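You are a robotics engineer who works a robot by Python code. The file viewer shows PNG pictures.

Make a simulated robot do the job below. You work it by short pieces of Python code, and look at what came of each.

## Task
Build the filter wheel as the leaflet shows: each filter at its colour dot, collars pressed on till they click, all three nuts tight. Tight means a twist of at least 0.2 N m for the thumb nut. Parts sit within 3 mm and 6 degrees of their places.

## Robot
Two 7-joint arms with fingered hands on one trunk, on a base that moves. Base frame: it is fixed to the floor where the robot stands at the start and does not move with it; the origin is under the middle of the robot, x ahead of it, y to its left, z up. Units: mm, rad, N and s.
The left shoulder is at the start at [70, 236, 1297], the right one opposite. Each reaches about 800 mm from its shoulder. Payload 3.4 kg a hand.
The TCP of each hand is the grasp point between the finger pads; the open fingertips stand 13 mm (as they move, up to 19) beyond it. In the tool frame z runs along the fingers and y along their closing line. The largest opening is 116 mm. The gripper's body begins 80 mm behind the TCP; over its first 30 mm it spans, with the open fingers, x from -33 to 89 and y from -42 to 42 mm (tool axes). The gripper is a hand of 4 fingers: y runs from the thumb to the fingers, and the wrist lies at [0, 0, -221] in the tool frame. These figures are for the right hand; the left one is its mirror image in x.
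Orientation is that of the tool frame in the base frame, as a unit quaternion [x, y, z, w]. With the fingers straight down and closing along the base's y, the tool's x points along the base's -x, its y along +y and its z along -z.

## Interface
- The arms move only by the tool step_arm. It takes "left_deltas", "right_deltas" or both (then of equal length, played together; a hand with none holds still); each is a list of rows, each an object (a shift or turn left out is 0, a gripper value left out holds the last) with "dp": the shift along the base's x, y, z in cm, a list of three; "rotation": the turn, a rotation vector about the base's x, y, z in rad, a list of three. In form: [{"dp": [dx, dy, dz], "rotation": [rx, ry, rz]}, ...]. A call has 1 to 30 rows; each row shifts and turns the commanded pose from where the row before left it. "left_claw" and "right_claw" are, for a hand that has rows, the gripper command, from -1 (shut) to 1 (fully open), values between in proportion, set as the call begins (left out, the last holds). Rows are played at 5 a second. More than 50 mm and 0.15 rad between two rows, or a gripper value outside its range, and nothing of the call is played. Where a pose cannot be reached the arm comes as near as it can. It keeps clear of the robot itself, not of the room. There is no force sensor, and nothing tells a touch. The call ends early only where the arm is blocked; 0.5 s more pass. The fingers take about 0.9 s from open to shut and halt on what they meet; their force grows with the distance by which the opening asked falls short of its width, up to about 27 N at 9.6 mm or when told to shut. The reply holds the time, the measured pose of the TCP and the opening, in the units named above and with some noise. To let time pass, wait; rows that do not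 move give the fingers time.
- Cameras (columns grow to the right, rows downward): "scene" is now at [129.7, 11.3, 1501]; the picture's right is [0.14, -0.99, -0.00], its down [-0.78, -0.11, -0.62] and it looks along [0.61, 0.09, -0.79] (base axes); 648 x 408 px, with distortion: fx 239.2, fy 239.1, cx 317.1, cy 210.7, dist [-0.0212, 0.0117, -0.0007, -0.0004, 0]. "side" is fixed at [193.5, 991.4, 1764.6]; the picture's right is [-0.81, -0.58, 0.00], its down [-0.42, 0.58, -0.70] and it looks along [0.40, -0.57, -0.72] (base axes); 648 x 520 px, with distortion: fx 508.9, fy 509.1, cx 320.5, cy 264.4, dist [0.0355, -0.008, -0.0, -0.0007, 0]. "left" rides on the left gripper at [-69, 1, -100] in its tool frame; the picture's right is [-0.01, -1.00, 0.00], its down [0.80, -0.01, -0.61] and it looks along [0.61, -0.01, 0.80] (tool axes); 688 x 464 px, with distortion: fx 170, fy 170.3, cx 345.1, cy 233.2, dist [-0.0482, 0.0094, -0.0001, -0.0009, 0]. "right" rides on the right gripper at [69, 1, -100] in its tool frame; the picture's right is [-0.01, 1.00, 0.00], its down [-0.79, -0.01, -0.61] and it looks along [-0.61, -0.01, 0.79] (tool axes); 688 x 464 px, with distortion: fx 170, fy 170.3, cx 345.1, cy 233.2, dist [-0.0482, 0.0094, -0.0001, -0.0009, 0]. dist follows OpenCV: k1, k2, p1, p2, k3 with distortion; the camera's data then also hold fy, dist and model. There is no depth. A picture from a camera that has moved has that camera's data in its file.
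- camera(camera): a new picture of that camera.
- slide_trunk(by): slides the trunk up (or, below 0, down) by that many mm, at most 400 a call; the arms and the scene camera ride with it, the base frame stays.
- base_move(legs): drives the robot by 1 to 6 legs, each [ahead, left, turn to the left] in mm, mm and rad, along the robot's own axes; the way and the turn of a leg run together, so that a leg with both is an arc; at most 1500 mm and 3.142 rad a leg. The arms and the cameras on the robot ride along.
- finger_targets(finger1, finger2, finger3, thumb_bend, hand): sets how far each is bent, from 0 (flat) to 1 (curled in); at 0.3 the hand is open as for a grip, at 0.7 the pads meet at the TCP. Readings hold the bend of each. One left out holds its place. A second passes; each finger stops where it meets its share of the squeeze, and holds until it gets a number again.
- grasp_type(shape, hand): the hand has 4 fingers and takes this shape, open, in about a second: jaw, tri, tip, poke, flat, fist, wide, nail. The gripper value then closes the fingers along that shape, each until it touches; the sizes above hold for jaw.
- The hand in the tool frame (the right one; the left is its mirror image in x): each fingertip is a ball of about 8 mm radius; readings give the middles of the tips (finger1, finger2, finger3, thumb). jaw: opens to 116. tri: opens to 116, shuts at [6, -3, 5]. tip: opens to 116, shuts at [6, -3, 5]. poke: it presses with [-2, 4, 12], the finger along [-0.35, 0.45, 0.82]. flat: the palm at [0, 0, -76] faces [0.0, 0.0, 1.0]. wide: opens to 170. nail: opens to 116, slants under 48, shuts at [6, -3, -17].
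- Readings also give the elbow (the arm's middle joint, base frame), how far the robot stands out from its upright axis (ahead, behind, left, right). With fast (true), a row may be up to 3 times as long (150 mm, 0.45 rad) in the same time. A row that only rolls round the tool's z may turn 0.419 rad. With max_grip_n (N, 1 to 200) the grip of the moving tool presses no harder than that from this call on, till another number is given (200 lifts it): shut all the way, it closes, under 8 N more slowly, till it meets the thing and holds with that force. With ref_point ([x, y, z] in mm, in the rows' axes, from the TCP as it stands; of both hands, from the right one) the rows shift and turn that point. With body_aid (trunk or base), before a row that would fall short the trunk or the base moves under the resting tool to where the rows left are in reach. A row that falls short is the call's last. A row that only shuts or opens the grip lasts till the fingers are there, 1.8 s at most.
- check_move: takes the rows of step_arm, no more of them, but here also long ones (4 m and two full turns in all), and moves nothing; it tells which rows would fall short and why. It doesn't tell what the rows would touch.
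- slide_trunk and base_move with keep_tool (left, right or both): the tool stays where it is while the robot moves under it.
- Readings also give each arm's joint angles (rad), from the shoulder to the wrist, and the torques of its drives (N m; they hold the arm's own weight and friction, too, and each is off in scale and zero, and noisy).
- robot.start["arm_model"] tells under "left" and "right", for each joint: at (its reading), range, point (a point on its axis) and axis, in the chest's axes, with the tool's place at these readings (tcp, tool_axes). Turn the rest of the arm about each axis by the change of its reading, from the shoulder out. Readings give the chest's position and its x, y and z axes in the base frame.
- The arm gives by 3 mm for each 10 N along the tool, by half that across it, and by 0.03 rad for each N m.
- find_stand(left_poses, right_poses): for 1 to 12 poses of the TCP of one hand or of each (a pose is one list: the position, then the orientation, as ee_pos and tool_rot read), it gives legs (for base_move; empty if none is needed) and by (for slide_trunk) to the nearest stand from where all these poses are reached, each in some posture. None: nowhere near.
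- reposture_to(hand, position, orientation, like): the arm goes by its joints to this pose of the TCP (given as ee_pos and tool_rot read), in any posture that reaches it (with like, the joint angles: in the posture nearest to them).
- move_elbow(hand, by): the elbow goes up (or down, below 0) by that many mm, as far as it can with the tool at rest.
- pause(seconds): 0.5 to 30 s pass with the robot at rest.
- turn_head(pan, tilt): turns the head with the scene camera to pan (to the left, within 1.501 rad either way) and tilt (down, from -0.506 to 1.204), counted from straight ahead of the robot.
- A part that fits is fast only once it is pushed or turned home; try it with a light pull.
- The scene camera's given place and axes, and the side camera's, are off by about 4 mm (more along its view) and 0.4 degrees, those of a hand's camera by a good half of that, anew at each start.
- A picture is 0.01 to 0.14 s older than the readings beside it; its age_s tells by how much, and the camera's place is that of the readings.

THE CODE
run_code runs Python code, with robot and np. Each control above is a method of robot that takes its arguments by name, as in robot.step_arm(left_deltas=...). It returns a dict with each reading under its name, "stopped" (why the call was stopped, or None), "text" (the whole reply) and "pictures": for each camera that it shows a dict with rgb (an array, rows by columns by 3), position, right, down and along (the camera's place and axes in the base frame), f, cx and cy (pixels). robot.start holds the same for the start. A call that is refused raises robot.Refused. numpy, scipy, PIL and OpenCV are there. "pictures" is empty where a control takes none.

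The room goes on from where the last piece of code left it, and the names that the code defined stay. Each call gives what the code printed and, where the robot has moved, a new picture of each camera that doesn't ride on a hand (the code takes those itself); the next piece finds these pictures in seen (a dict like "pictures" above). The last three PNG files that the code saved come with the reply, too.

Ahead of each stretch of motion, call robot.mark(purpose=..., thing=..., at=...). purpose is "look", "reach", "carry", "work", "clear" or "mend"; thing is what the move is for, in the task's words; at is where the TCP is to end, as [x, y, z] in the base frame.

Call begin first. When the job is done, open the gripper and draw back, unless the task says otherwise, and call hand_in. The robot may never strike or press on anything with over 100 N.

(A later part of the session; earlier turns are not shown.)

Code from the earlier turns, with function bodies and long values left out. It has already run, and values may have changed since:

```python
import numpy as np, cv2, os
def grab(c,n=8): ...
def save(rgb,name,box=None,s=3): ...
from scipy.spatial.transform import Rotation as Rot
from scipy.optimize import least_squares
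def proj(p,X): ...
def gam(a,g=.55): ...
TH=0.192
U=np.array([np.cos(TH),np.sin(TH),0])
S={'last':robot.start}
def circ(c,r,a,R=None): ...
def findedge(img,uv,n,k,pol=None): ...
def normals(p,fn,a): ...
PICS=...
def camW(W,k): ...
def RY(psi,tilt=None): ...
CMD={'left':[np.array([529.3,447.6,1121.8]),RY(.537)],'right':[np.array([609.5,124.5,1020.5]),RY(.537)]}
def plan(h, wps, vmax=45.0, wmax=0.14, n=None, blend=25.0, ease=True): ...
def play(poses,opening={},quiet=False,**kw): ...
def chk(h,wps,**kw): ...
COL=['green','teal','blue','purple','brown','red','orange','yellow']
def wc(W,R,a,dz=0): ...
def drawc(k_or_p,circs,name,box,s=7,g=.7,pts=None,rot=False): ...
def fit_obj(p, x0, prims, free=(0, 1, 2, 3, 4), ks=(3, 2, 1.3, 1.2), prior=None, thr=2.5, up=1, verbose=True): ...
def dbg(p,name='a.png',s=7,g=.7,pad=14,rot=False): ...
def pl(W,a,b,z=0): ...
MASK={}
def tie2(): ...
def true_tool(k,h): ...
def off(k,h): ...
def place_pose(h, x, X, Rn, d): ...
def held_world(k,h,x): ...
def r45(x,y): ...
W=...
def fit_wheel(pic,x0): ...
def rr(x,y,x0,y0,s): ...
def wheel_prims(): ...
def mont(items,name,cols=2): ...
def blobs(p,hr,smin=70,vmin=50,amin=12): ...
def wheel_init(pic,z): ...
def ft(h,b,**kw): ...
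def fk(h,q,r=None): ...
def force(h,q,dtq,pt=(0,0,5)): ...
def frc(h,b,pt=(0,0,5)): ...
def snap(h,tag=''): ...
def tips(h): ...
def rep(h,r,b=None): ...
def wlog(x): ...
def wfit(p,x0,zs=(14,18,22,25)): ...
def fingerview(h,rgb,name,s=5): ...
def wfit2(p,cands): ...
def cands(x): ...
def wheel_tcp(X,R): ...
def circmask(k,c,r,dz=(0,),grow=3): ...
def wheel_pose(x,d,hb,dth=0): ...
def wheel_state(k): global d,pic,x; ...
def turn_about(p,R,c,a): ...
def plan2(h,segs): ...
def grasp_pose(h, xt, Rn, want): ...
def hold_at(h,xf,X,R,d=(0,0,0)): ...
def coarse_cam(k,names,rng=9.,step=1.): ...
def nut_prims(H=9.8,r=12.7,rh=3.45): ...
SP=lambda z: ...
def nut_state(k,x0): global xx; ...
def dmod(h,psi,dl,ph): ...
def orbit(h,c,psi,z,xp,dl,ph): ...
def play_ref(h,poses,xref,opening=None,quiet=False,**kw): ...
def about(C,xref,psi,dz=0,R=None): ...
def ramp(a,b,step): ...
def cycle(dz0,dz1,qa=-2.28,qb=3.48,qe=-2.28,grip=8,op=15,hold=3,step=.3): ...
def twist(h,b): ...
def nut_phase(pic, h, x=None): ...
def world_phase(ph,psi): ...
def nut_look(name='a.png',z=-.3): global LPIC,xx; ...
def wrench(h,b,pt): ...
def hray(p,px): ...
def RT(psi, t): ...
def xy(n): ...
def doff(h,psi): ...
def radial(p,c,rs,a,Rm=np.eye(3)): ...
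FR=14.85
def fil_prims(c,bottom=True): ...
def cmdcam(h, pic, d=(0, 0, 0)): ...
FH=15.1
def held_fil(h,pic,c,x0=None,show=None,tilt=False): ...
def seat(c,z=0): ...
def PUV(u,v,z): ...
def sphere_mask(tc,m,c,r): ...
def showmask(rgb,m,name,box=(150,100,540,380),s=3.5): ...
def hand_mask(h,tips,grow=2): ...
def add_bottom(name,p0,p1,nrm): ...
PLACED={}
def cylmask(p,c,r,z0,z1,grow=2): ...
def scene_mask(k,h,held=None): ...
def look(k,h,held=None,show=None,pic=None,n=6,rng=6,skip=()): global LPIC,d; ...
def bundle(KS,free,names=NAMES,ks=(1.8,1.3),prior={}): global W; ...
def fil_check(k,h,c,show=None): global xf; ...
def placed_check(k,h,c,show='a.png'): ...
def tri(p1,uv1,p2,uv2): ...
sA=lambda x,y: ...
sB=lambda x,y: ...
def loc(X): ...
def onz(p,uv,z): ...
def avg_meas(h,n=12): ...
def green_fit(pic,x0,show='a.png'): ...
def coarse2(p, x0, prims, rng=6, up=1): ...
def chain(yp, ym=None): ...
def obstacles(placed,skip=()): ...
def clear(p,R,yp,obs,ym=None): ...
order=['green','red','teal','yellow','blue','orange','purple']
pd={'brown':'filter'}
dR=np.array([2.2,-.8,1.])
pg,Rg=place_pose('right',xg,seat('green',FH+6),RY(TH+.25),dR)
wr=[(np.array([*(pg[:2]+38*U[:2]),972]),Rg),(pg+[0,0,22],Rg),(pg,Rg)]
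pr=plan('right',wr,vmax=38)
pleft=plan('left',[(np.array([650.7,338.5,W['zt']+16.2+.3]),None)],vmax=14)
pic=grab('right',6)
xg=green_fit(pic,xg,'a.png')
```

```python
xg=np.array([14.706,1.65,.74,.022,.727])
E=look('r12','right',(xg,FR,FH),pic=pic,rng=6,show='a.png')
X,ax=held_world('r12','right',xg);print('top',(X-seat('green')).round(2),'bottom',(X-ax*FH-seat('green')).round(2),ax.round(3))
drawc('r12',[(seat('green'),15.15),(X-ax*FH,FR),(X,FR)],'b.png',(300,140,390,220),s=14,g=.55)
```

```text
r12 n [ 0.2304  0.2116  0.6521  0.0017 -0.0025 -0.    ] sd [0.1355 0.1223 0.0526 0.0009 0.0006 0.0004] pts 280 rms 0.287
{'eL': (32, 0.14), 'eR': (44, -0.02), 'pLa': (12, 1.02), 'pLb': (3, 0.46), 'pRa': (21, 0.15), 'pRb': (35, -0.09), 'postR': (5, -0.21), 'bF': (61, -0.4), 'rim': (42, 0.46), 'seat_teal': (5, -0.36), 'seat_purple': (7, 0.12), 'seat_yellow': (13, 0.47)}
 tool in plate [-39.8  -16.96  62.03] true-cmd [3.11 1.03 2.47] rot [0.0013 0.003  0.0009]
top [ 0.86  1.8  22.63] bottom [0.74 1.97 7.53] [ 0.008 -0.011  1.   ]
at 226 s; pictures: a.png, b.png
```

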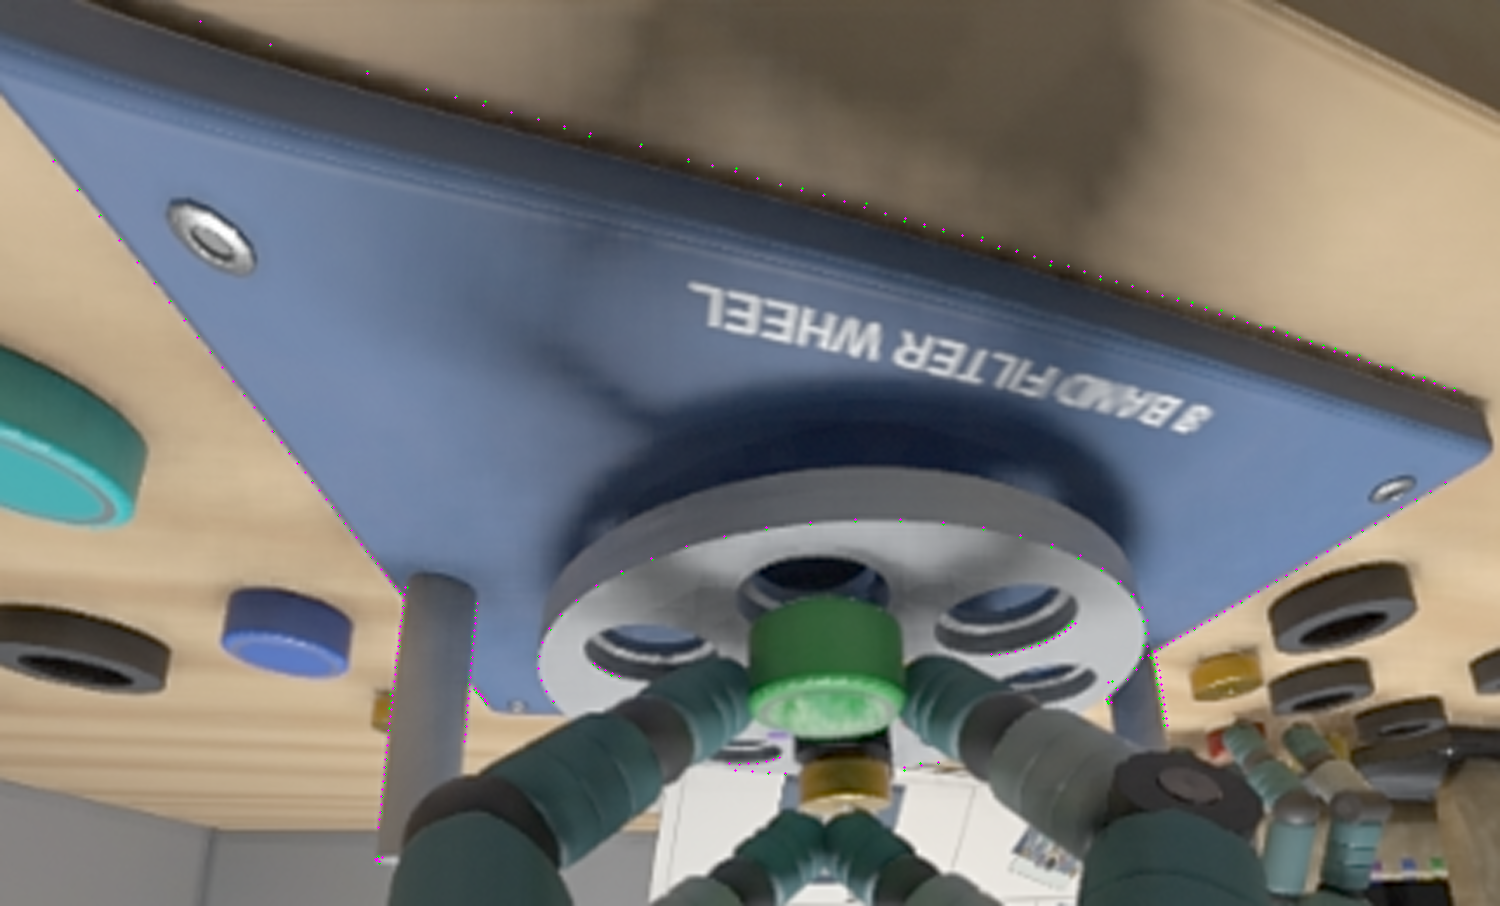

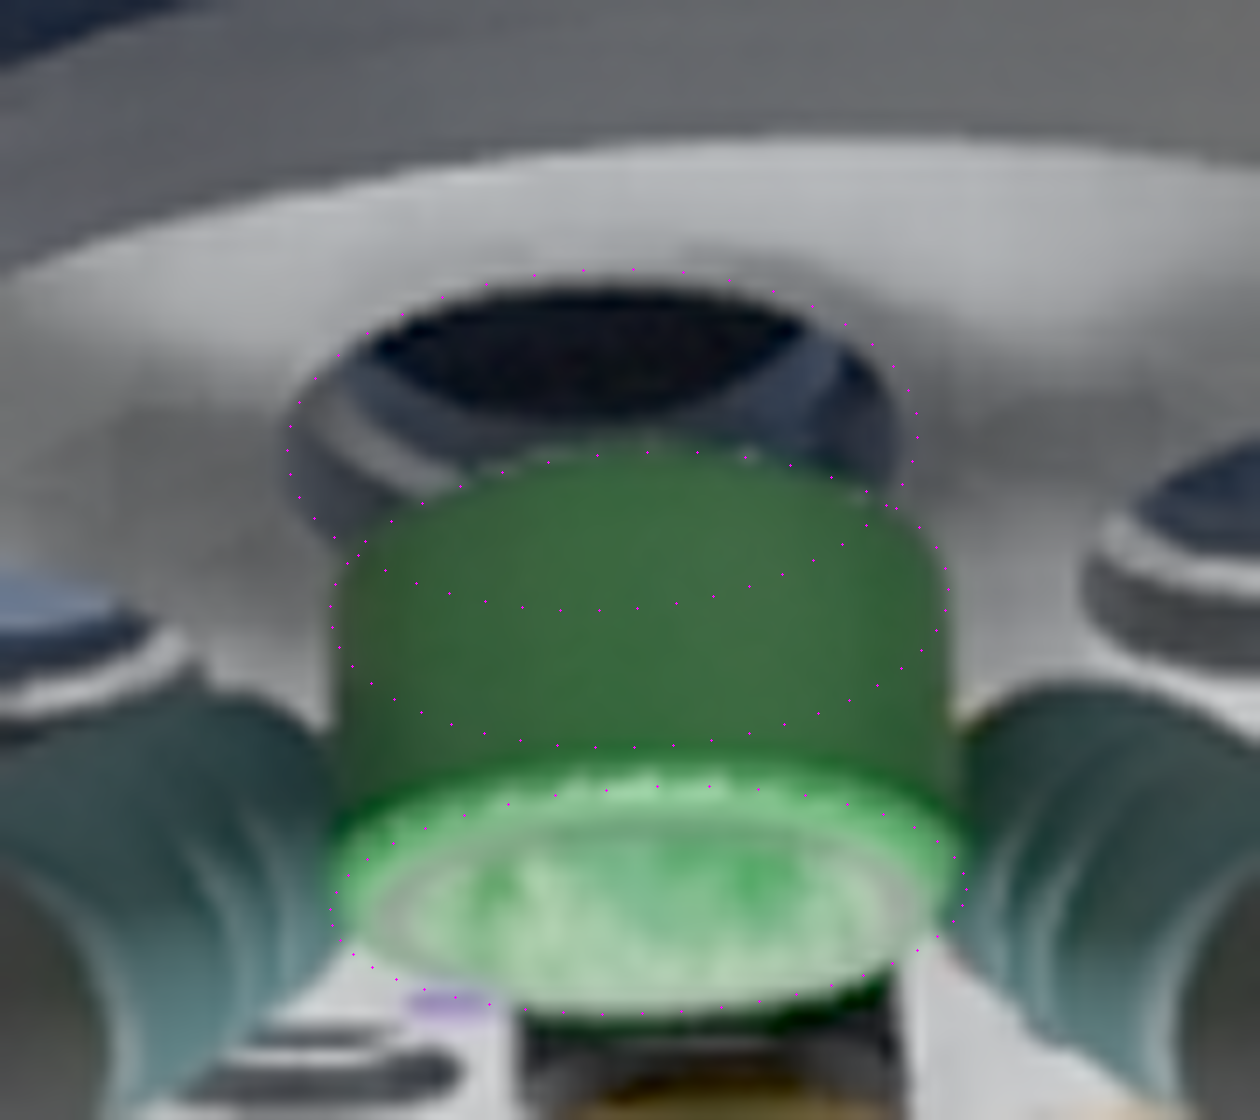

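```python
def local_fit(k,circs,mask=None,ks=(2,1.5,1.2),sig=(2,.004),thr=3,show=None,verbose=True):
    # refine picture k's camera on circles (centre,r,selector,pol,weight)
    global W
    nn=[f'n_{k}{j}' for j in range(6)];n0=np.array([W[n] for n in nn]);s_=np.array([sig[0]]*3+[sig[1]]*3);m=MASK[k] if mask is None else mask
    for kk in ks:
        p=camW(W,k);img=np.asarray(p['rgb'],np.float32);E=[]
        for c,r_,sel,pol,w in circs:
            a=np.linspace(0,2*np.pi,int(np.clip(r_*4,30,160)),endpoint=False);fn=lambda b:circ(c,r_,b);uv,n=normals(p,fn,a);e,st,i,o=findedge(img,uv,n,kk,pol)
            dd=(p['position']-c)[:2];cs=(fn(a)-c)[:,:2]@dd/np.linalg.norm(dd)/r_
            ok=(st>thr)&(uv[:,0]>5)&(uv[:,0]<682)&(uv[:,1]>5)&(uv[:,1]<458);ok&=~m[np.clip(uv[:,1].round().astype(int),0,463),np.clip(uv[:,0].round().astype(int),0,687)]
            if sel: ok&=sel(cs)
            if ok.sum()>2: E.append((fn(a)[ok],e[ok],n[ok],w))
        def res(v):
            for n,x in zip(nn,v): W[n]=x
            q=camW(W,k);return [((proj(q,X)-e)*n).sum(1) for X,e,n,w in E]
        s=least_squares(lambda v:np.concatenate([r*e[3]/.3 for r,e in zip(res(v),E)]+[(v-n0)/s_]),[W[n] for n in nn],loss='cauchy',x_scale=s_)
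        rr=res(s.x)
    if verbose: print('n',s.x.round(4),[(len(r),round(float(r.mean()),2),round(float(r.std()),2)) for r in rr])
    S['dbg']=(np.concatenate([proj(camW(W,k),e[0]) for e in E]),np.concatenate([e[1] for e in E]))
    if show: dbg(camW(W,k),show,s=8,g=.6)
print({k:round(W[k],2) for k in W if k.startswith(('wheel','seat'))})
cc=[(seat(c),W['seat_r'],None,(1,1,1),1) for c in('teal','green','yellow','orange')]+[(wc(W,0,0),W['wheel_r'],lambda cs:cs>-.1,(-1,-1,-1),1)]
local_fit('r12',cc,show='a.png');off('r12','right')
X,ax=held_world('r12','right',xg);print('bottom',(X-ax*FH-seat('green')).round(2),ax.round(3))
```

```text
{'wheel_r': np.float64(79.01), 'wheel_h': np.float64(38.23), 'wheel_x': np.float64(612.79), 'wheel_y': np.float64(57.28), 'wheel_th': np.float64(3.31), 'seat_R': np.float64(56.03), 'seat_r': np.float64(15.15), 'seat_d': np.float64(5.71), 'seat_ri': np.float64(12.29)}
n [ 0.9954  0.3453 -0.1946  0.0023 -0.0051  0.0028] [(28, 0.04, 0.11), (34, 0.12, 0.14), (47, 0.06, 0.13), (23, 0.16, 0.25), (78, -0.06, 0.11)]
 tool in plate [-40.72 -16.73  62.27] true-cmd [2.17 1.09 2.71] rot [ 0.003   0.0047 -0.0021]
bottom [-0.26  2.11  7.78] [ 0.01  -0.013  1.   ]
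at 226 s; pictures: a.png
```

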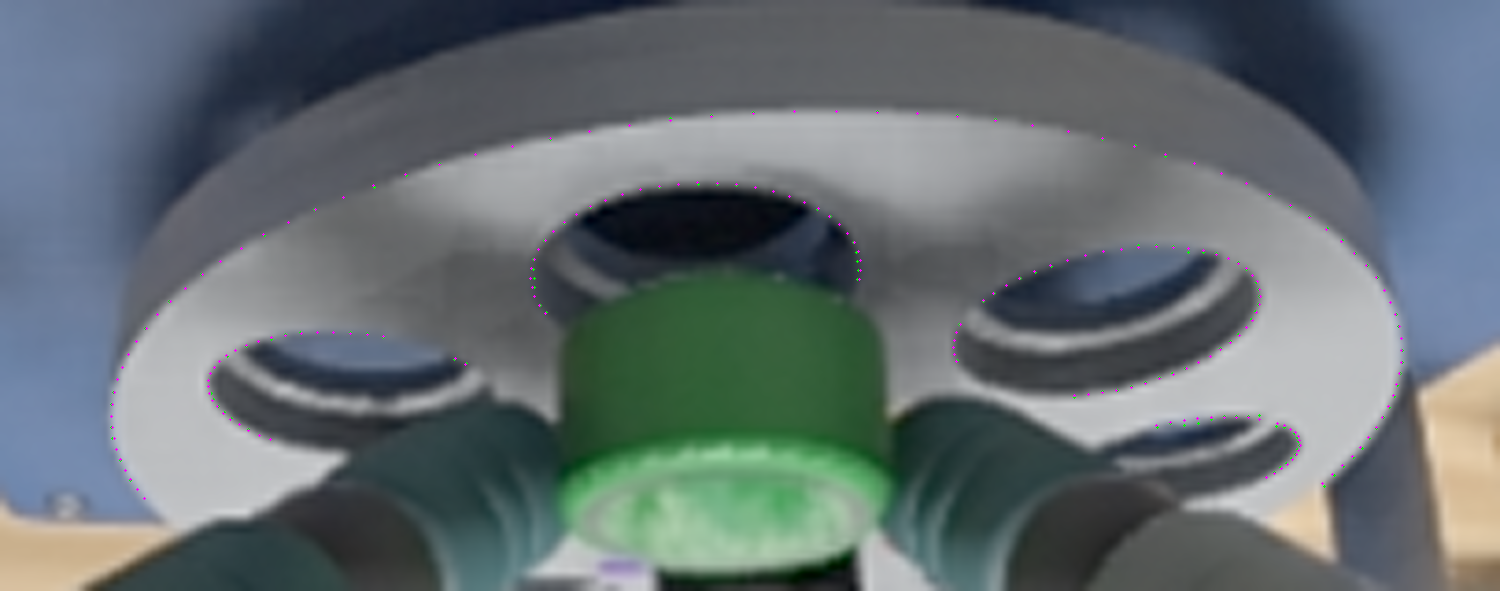

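```python
p0,R0_=CMD['right'];tg=p0+[.26,-2.11,-6.6]
robot.mark(purpose='carry',thing='green filter',at=(tg-[0,0,4.5]).tolist())
pr=plan('right',[(p0+[.26,-2.11,-3],None),(tg,None)],vmax=2.5,blend=1)
r=play({'right':pr,'left':[CMD['left']]*6},{'left':0},max_grip_n=5)
pic=grab('right',6);xg2=green_fit(pic,xg,'b.png')
E=look('r13','right',(xg,FR,FH),pic=pic,rng=4,skip=('green',));local_fit('r13',cc,show='a.png');off('r13','right')
X,ax=held_world('r13','right',xg);print('bottom',(X-ax*FH-seat('green')).round(2),ax.round(3))
```

```text
right t 228.9 pos [573.2  31.3 916.5] err [-1.2  1.5  0.8] rerr [0.002 0.002 0.003] yaw 0.457 open 17.7 
  q [0.918, 1.304, -1.274, 2.208, 1.061, -0.689, -1.26] tq [6.54, 3.78, 5.93, 1.27, -0.05, 0.68, -0.14] 
  elbow [190.5, -200.1, 1146.1] tips [[18.7, 21.1, 4.8], [-19.5, 5.9, 3.8], [-19.4, -5.4, 4.3], [18.9, -19.4, 4.5]] [0.61, 0.71, 0.71, 0.61]
left t 228.9 pos [649.2 337.3 867.1] err [-1.5 -1.2 -1.5] rerr [0. 0. 0.] yaw -1.25 open 3.2 
  q [1.393, 0.679, -1.679, 1.721, -1.745, 1.375, -1.506] tq [12.94, 0.13, 5.5, 0.67, 0.01, -0.05, 0.02] 
  elbow [542.9, 615.2, 1151.9] tips [[-19.6, 5.8, 2.8], [18.8, 9.4, 3.6], [18.5, -8.7, 4.3], [-19.0, -6.0, 4.3]] [0.71, 0.7, 0.69, 0.69]
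fit [15.632  1.589 -1.091  0.006  0.734] sd [0.12  0.093 0.256 0.005 0.003] n [46, 38, 40] med px 0.18
r13 n [-0.0893 -0.3558  0.6366  0.0024 -0.0038  0.0011] sd [0.1426 0.1217 0.0494 0.0009 0.0006 0.0005] pts 256 rms 0.282
 tool in plate [-39.49 -19.49  55.91] true-cmd [3.65 0.72 2.95] rot [ 0.0008  0.0033 -0.0008]
n [ 0.5911 -0.2639 -0.3014  0.0026 -0.0056  0.0035] [(16, -0.02, 0.15), (9, 0.14, 0.08), (35, 0.06, 0.11), (14, 0.18, 0.2), (72, -0.04, 0.11)]
 tool in plate [-40.49 -19.28  56.18] true-cmd [2.64 0.74 3.22] rot [ 0.0025  0.0043 -0.0031]
bottom [ 0.47 -0.36  1.69] [ 0.01  -0.012  1.   ]
at 229 s; pictures: scene, side, b.png, a.png
```

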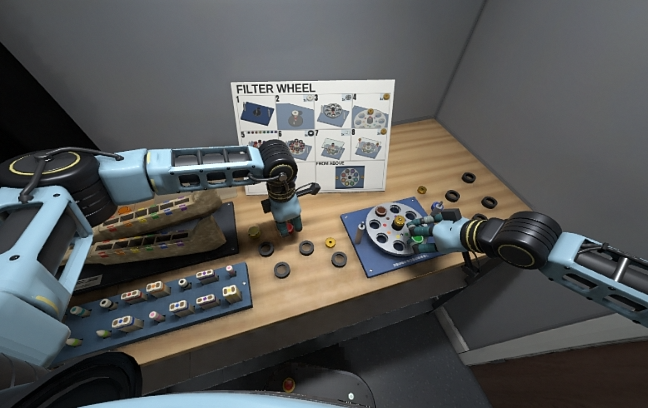

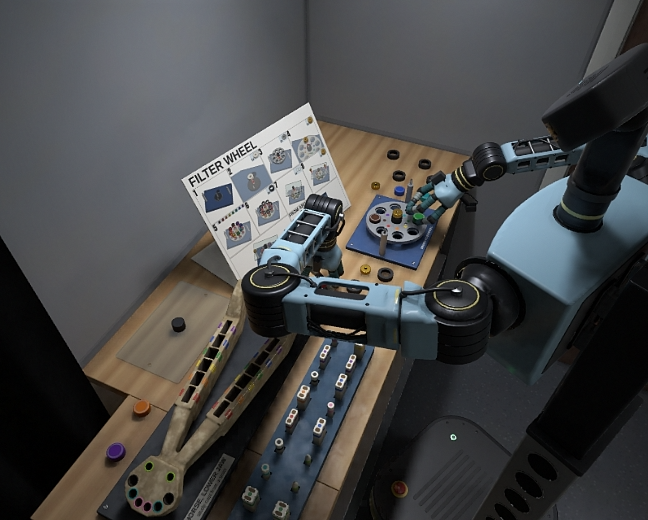

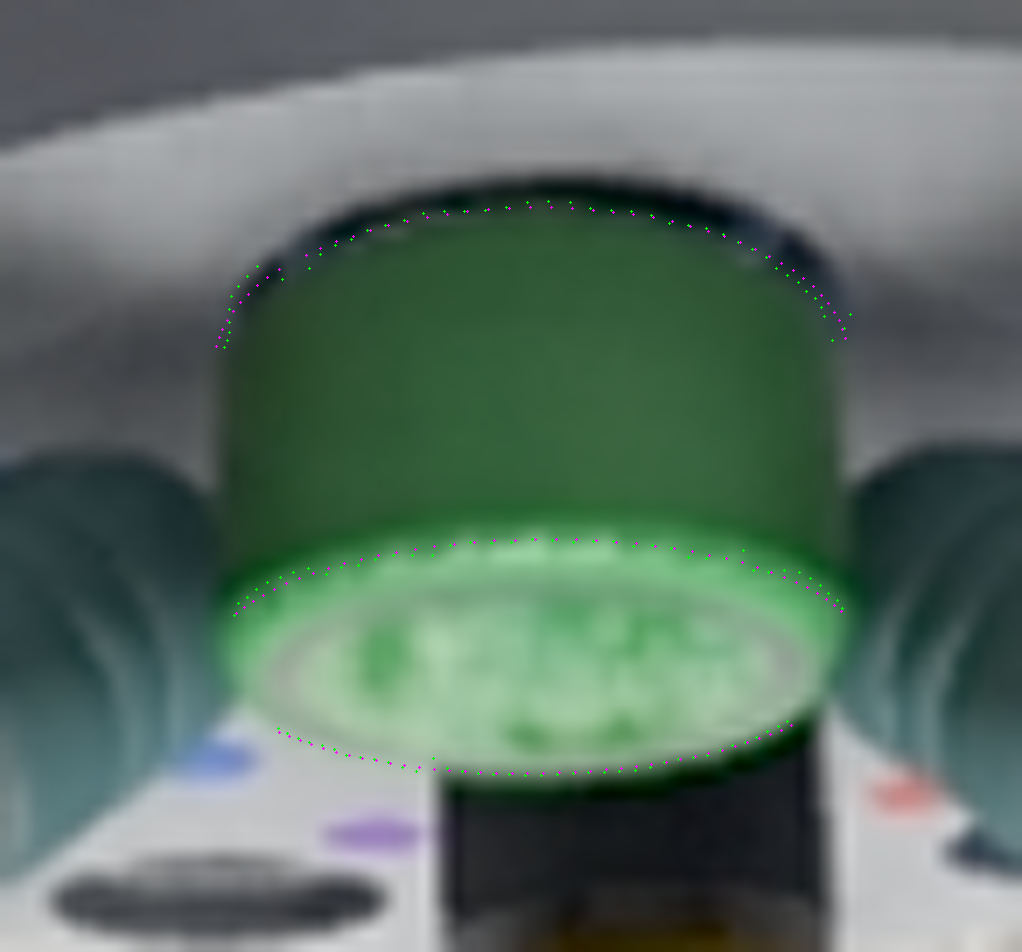

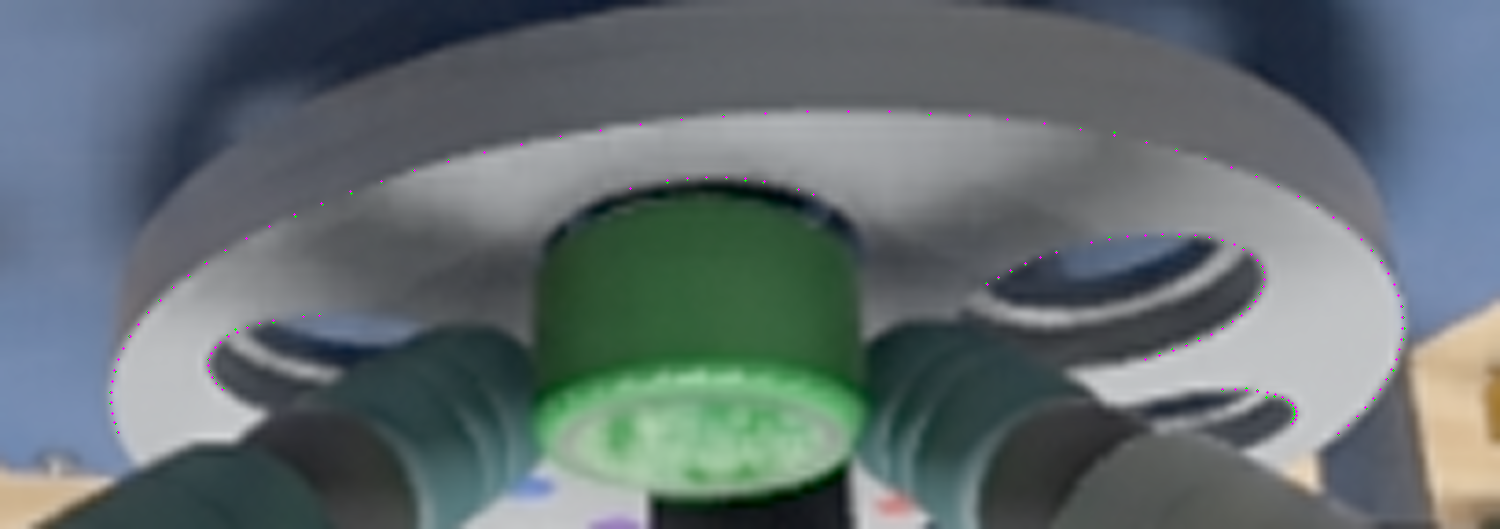

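```python
p0,R0_=CMD['right']
r=play({'right':[(p0+[-.4,.35,-1],R0_),(p0+[-.4,.35,-2.7],R0_),(p0+[-.4,.35,-4.2],R0_)]})
pic=grab('right',6);xg2=green_fit(pic,xg,'b.png')
E=look('r14','right',(xg,FR,FH),pic=pic,rng=4,skip=('green',));local_fit('r14',cc,show='a.png');off('r14','right')
X,ax=held_world('r14','right',xg);print('bottom',(X-ax*FH-seat('green')).round(2),ax.round(3))
pl_=grab('left',6);xr=held_fil('left',pl_,'red',tilt=True,show='c.png')
```

```text
right t 230.0 pos [574.3  31.1 912.1] err [0.3 1.  0.6] rerr [0.002 0.002 0.003] yaw 0.457 open 17.7 
  q [0.911, 1.299, -1.278, 2.204, 1.045, -0.682, -1.253] tq [4.77, 3.28, 4.37, 1.19, 0.13, 0.1, -0.12] 
  elbow [190.2, -198.5, 1141.4] tips [[18.7, 21.1, 4.8], [-19.5, 5.9, 3.8], [-19.4, -5.4, 4.3], [17.9, -20.1, 3.9]] [0.61, 0.71, 0.71, 0.61]
fit [13.438  1.51   2.108  0.005  0.776] sd [0.097 0.056 0.222 0.004 0.003] n [45, 36, 39] med px 0.116
r14 n [ 1.002   0.3153 -0.0755  0.0009 -0.0063 -0.0003] sd [0.1411 0.1074 0.0438 0.0008 0.0006 0.0004] pts 261 rms 0.274
 tool in plate [-39.49 -18.33  52.34] true-cmd [3.83 1.52 3.58] rot [ 0.0003  0.0021 -0.0012]
n [ 1.7243  0.5761 -0.9487  0.0019 -0.009   0.0028] [(11, 0.1, 0.1), (27, 0.09, 0.21), (63, -0.02, 0.11)]
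 tool in plate [-40.4  -18.16  52.66] true-cmd [2.91 1.51 3.9 ] rot [ 0.0021  0.0043 -0.0045]
bottom [ 0.33  0.77 -1.83] [ 0.01  -0.012  1.   ]
fit [-0.644 -2.342 -0.753  0.029 -0.114] sd [0.253 0.038 0.372 0.011 0.012] n [64, 41] med px 0.196
at 230 s; pictures: scene, side, b.png, a.png, c.png
```

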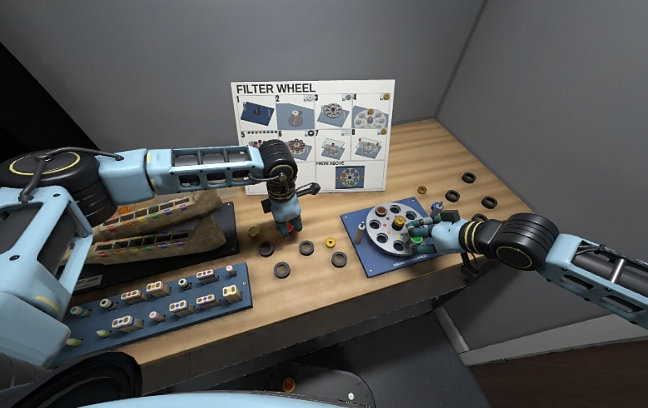

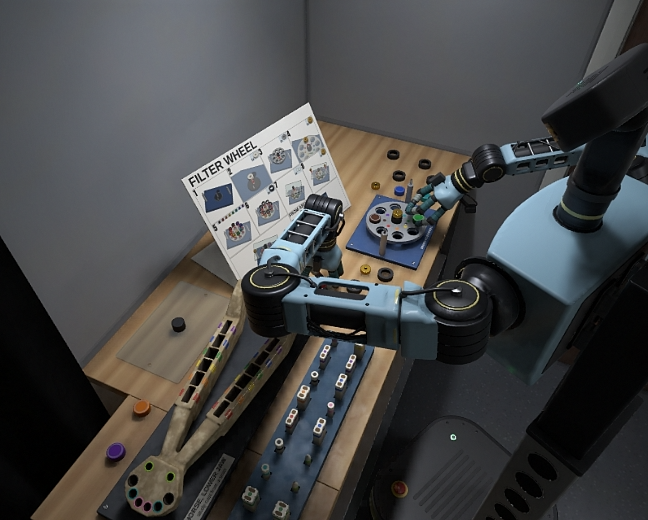

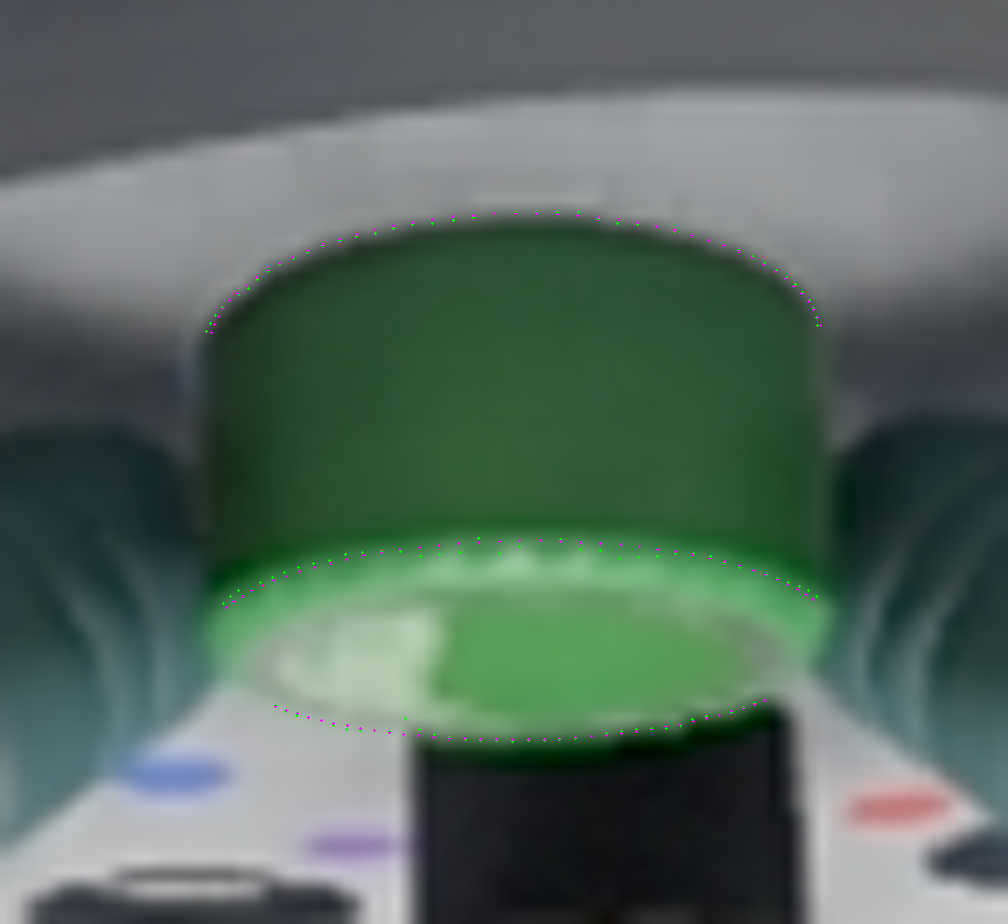

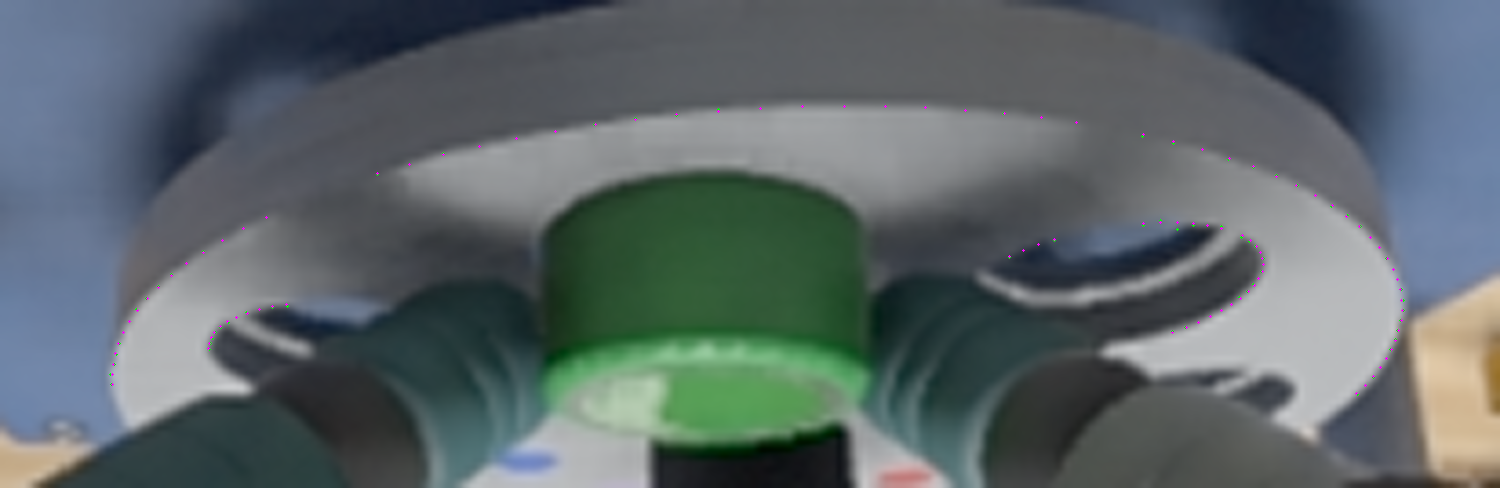

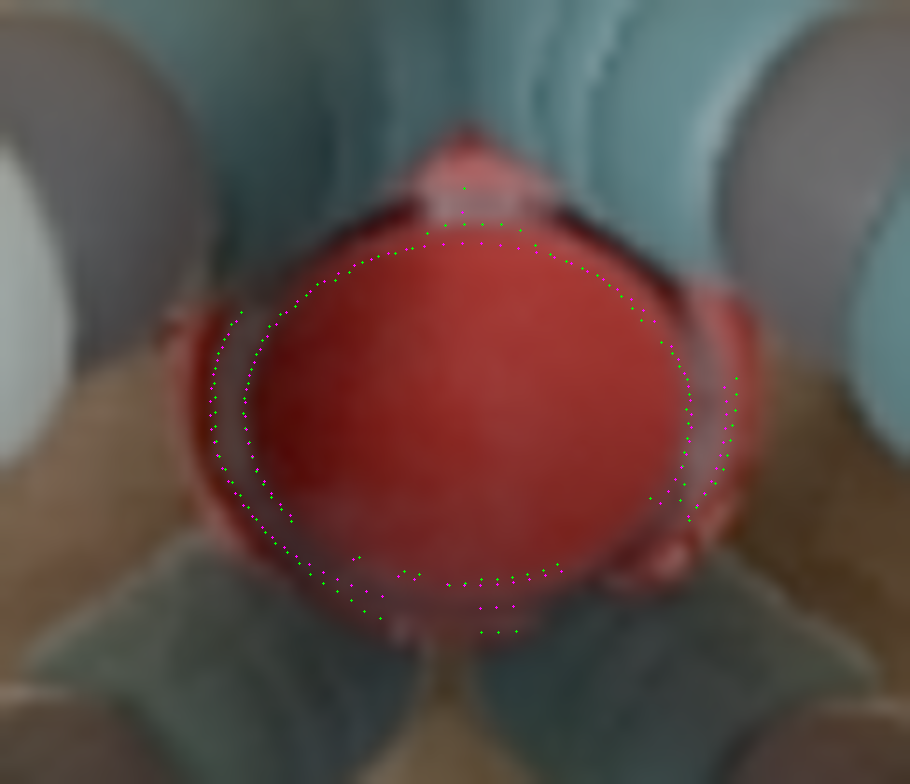

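```python
X2,ax2=held_world('r14','right',xg2);print('top',(X2-seat('green')).round(2),'bottom',(X2-ax2*FH-seat('green')).round(2),ax2.round(3))
drawc('r14',[(seat('green'),15.15)],'a.png',(305,155,390,220),s=16,g=.5)
a=PICS['r13'][1]['rgb'];b=PICS['r14'][1]['rgb']
save(np.concatenate([gam(a[160:220,310:385],.5),gam(b[160:220,310:385],.5)],1),'b.png',s=10)
print(force('right',S['last']['right_joint angles'],np.array([4.77,3.28,4.37,1.19,.13,.1,-.12])-[6.7,3.5,5.9,1.23,-.05,.67,-.12],(19,0,4)))
pc=grab('scene',8);q=proj(pc,seat('green')).astype(int);save(gam(pc['rgb'],.6),'c.png',box=(q[0]-30,q[1]-25,q[0]+30,q[1]+20),s=16)
```

```text
top [ 2.21  1.27 13.08] bottom [ 1.3   1.34 -1.99] [ 0.06  -0.005  0.998]
(array([ 0.798235  , -0.40727026,  3.84016003]), array([-2.97206931, -0.59460509, -2.52269419]))
at 230 s; pictures: a.png, b.png, c.png
```

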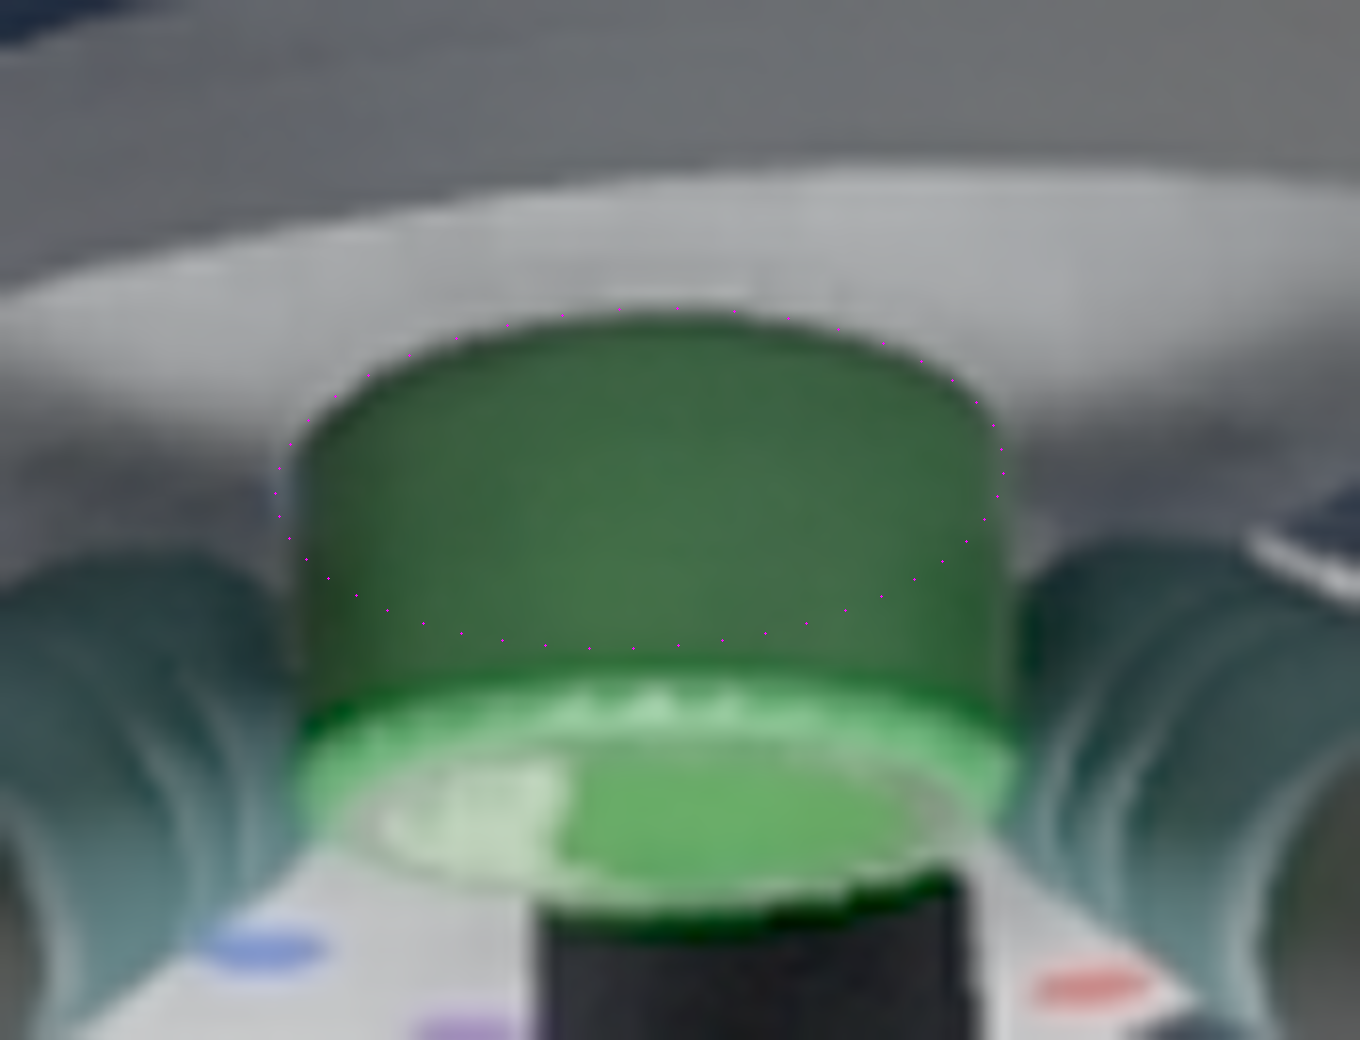

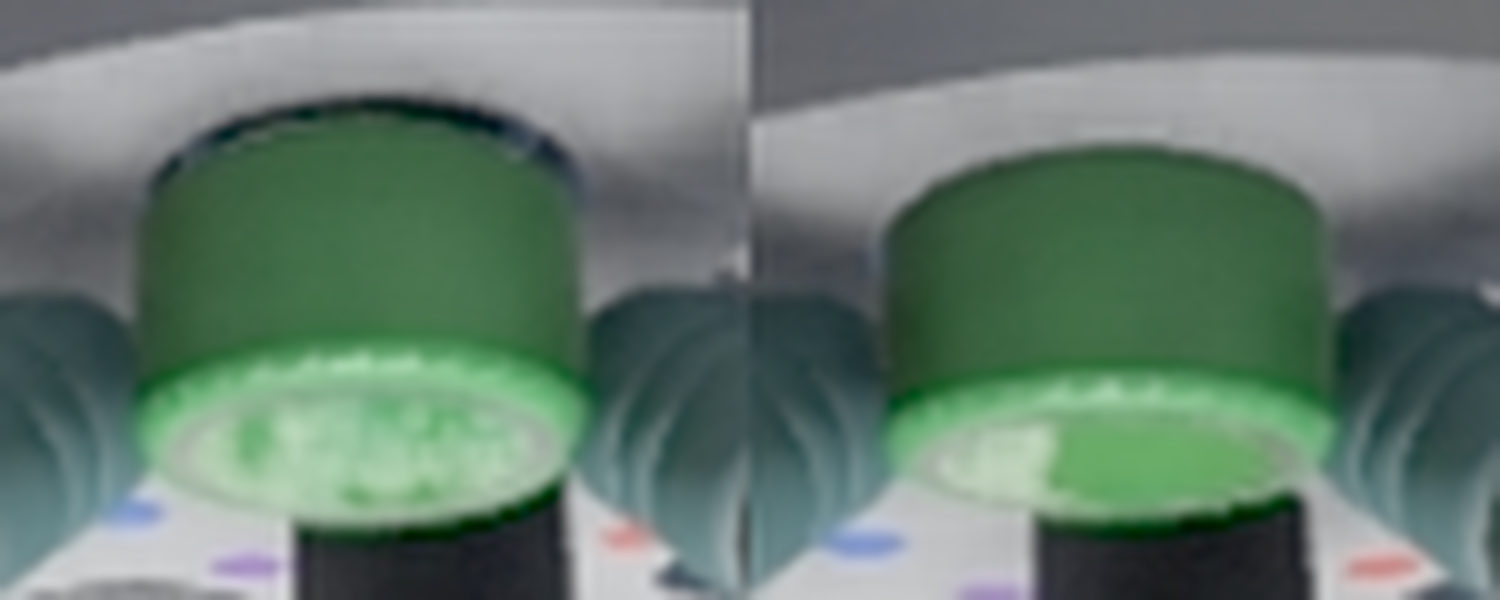

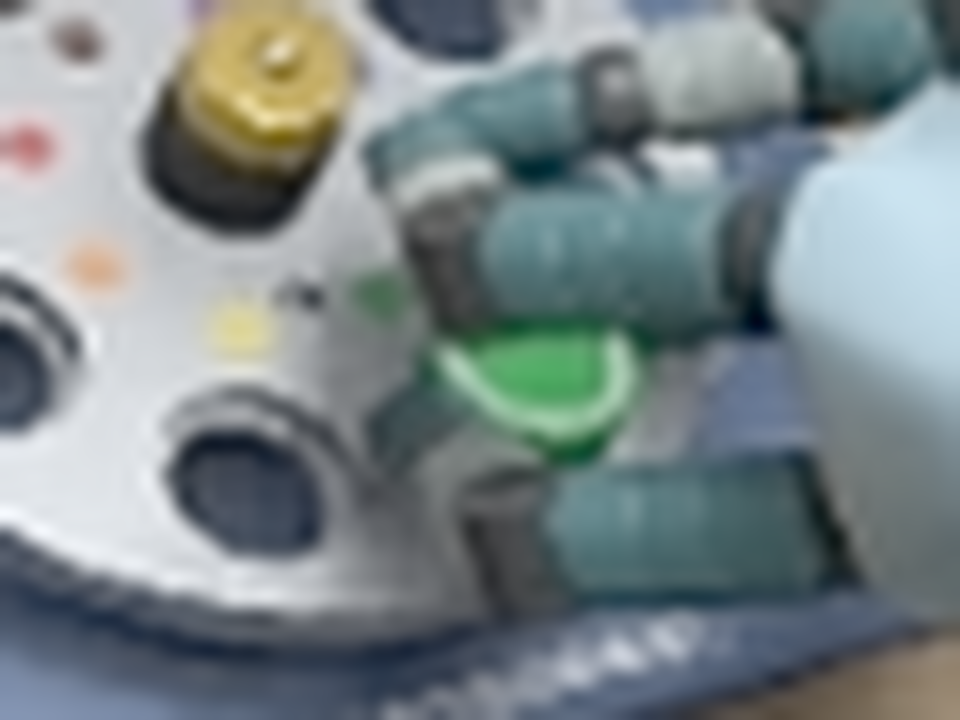

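```python
p0,R0_=CMD['right']
robot.mark(purpose='clear',thing='green filter',at=(p0+[-4,-2,18]).tolist())
r=play({'right':[(p0+[0,-.3,.3],R0_),(p0+[0,-.3,1],R0_),(p0+[-1,-.5,7],R0_),(p0+[-4,-2,18],R0_)]},{'right':34})
PLACED['green']='filter'
pic=grab('right',6);E=look('r15','right',None,pic=pic,rng=4)
drawc('r15',[(seat('green'),15.15),(seat('green',9.4),FR)],'a.png',(295,125,400,215),s=12,g=.5)
```

```text
right t 232.0 pos [569.8  29.6 929.1] err [-0.2  1.5 -0.4] rerr [0.002 0.002 0.003] yaw 0.457 open 34.8 
  q [0.934, 1.335, -1.255, 2.243, 1.094, -0.71, -1.264] tq [6.63, 4.07, 5.88, 1.31, -0.02, 0.57, -0.18] 
  elbow [184.4, -205.4, 1149.5] tips [[18.9, 24.8, 3.9], [-18.8, 23.5, 4.2], [-18.9, -25.2, 3.2], [17.9, -25.9, 5.1]] [0.58, 0.59, 0.58, 0.58]
r15 n [-0.6818 -0.7751  1.1341  0.0011  0.0003  0.0022] sd [0.1501 0.1305 0.0562 0.0009 0.0006 0.0005] pts 309 rms 0.289
 tool in plate [-44.25 -19.5   68.96] true-cmd [3.39 1.44 2.19] rot [0.0025 0.0034 0.0045]
at 232 s; pictures: scene, side, a.png
```

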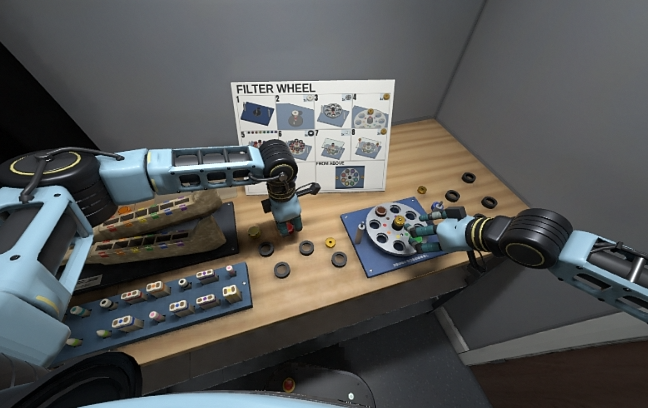

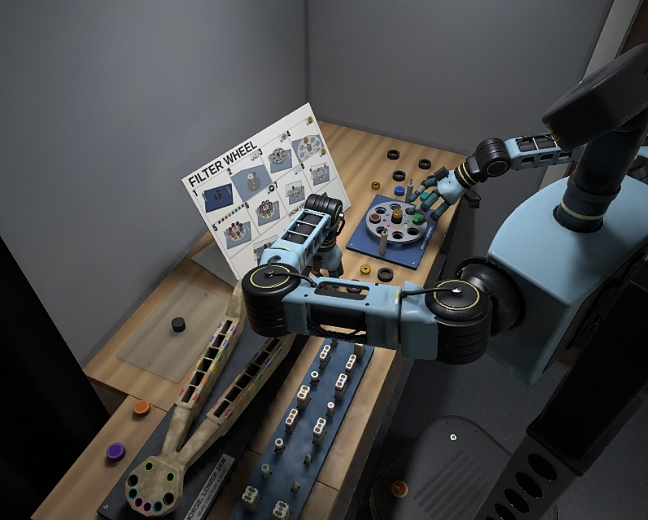

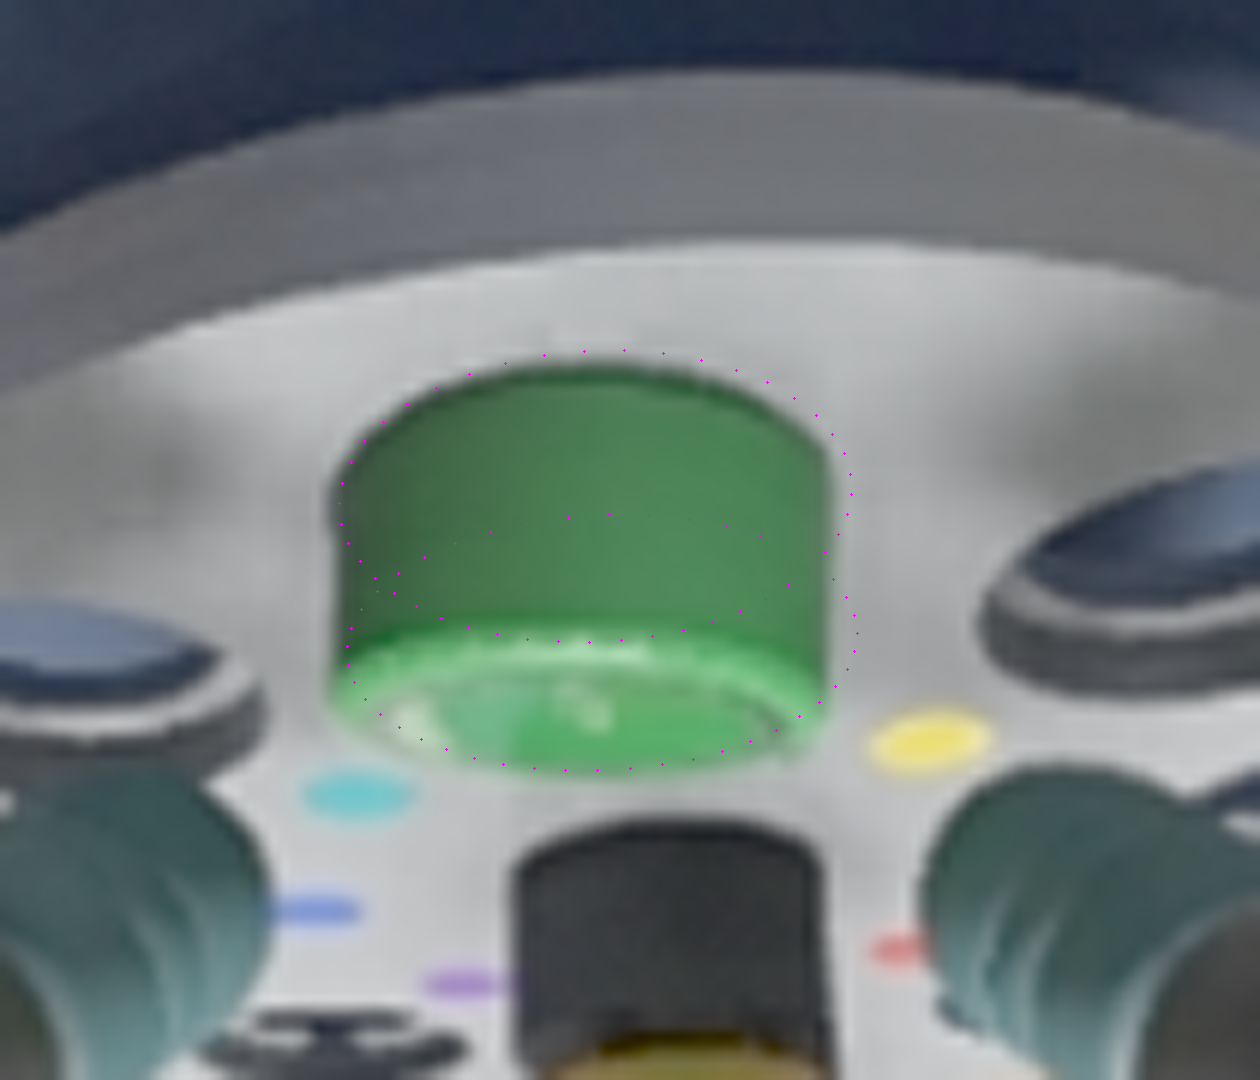

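```python
local_fit('r15',[c_ for i,c_ in enumerate(cc) if i!=1]+[(seat('green'),15.15,lambda cs:cs>.3,(1,1,1),1)],mask=hand_mask('right',S['last']['right_fingertips']),show='b.png');dR=off('r15','right')
p=camW(W,'r15');fw=np.array([np.cos(.45),np.sin(.45),0]);rv=np.cross([0,0,1],fw)*.19
x0=[*(seat('green',12)+2.5*fw),rv[0],rv[1]]
pr=[(-FH,FR,lambda cs,i,o:cs>.75,None),(0,FR-.3,lambda cs,i,o:cs<-.2,None),(-1.3,FR,lambda cs,i,o:cs>.2,(1,1,1))]
pr[2]=(-1.3,FR,lambda cs,i,o:cs>.2,(-1,-1,-1))
x=fit_obj(p,x0,pr,ks=(3,2,1.3),prior=(1,1,1,.1,.1));dbg(p,'a.png',s=14,g=.5)
ax=Rot.from_rotvec([x[3],x[4],0]).apply([0,0,1]);print('top',(x[:3]-seat('green')).round(2),'bottom',(x[:3]-FH*ax-seat('green')).round(2),ax.round(3),np.arctan2(ax[1],ax[0]))
```

```text
n [ 0.9612 -0.4963  0.1646  0.0026 -0.0064  0.0045] [(40, 0.07, 0.13), (60, 0.05, 0.11), (27, 0.14, 0.16), (78, -0.04, 0.12), (24, 0.02, 0.13)]
 tool in plate [-45.37 -18.93  69.27] true-cmd [2.18 1.78 2.51] rot [ 0.0026  0.0054 -0.0025]
fit [563.637  26.981 904.969  -0.075   0.256] sd [0.395 0.226 0.244 0.004 0.004] n [21, 41, 40] med px 0.253
top [-1.85 -0.28 14.62] bottom [-5.67 -1.39  0.05] [0.253 0.074 0.965] 0.28286302950933667
at 232 s; pictures: b.png, a.png
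```

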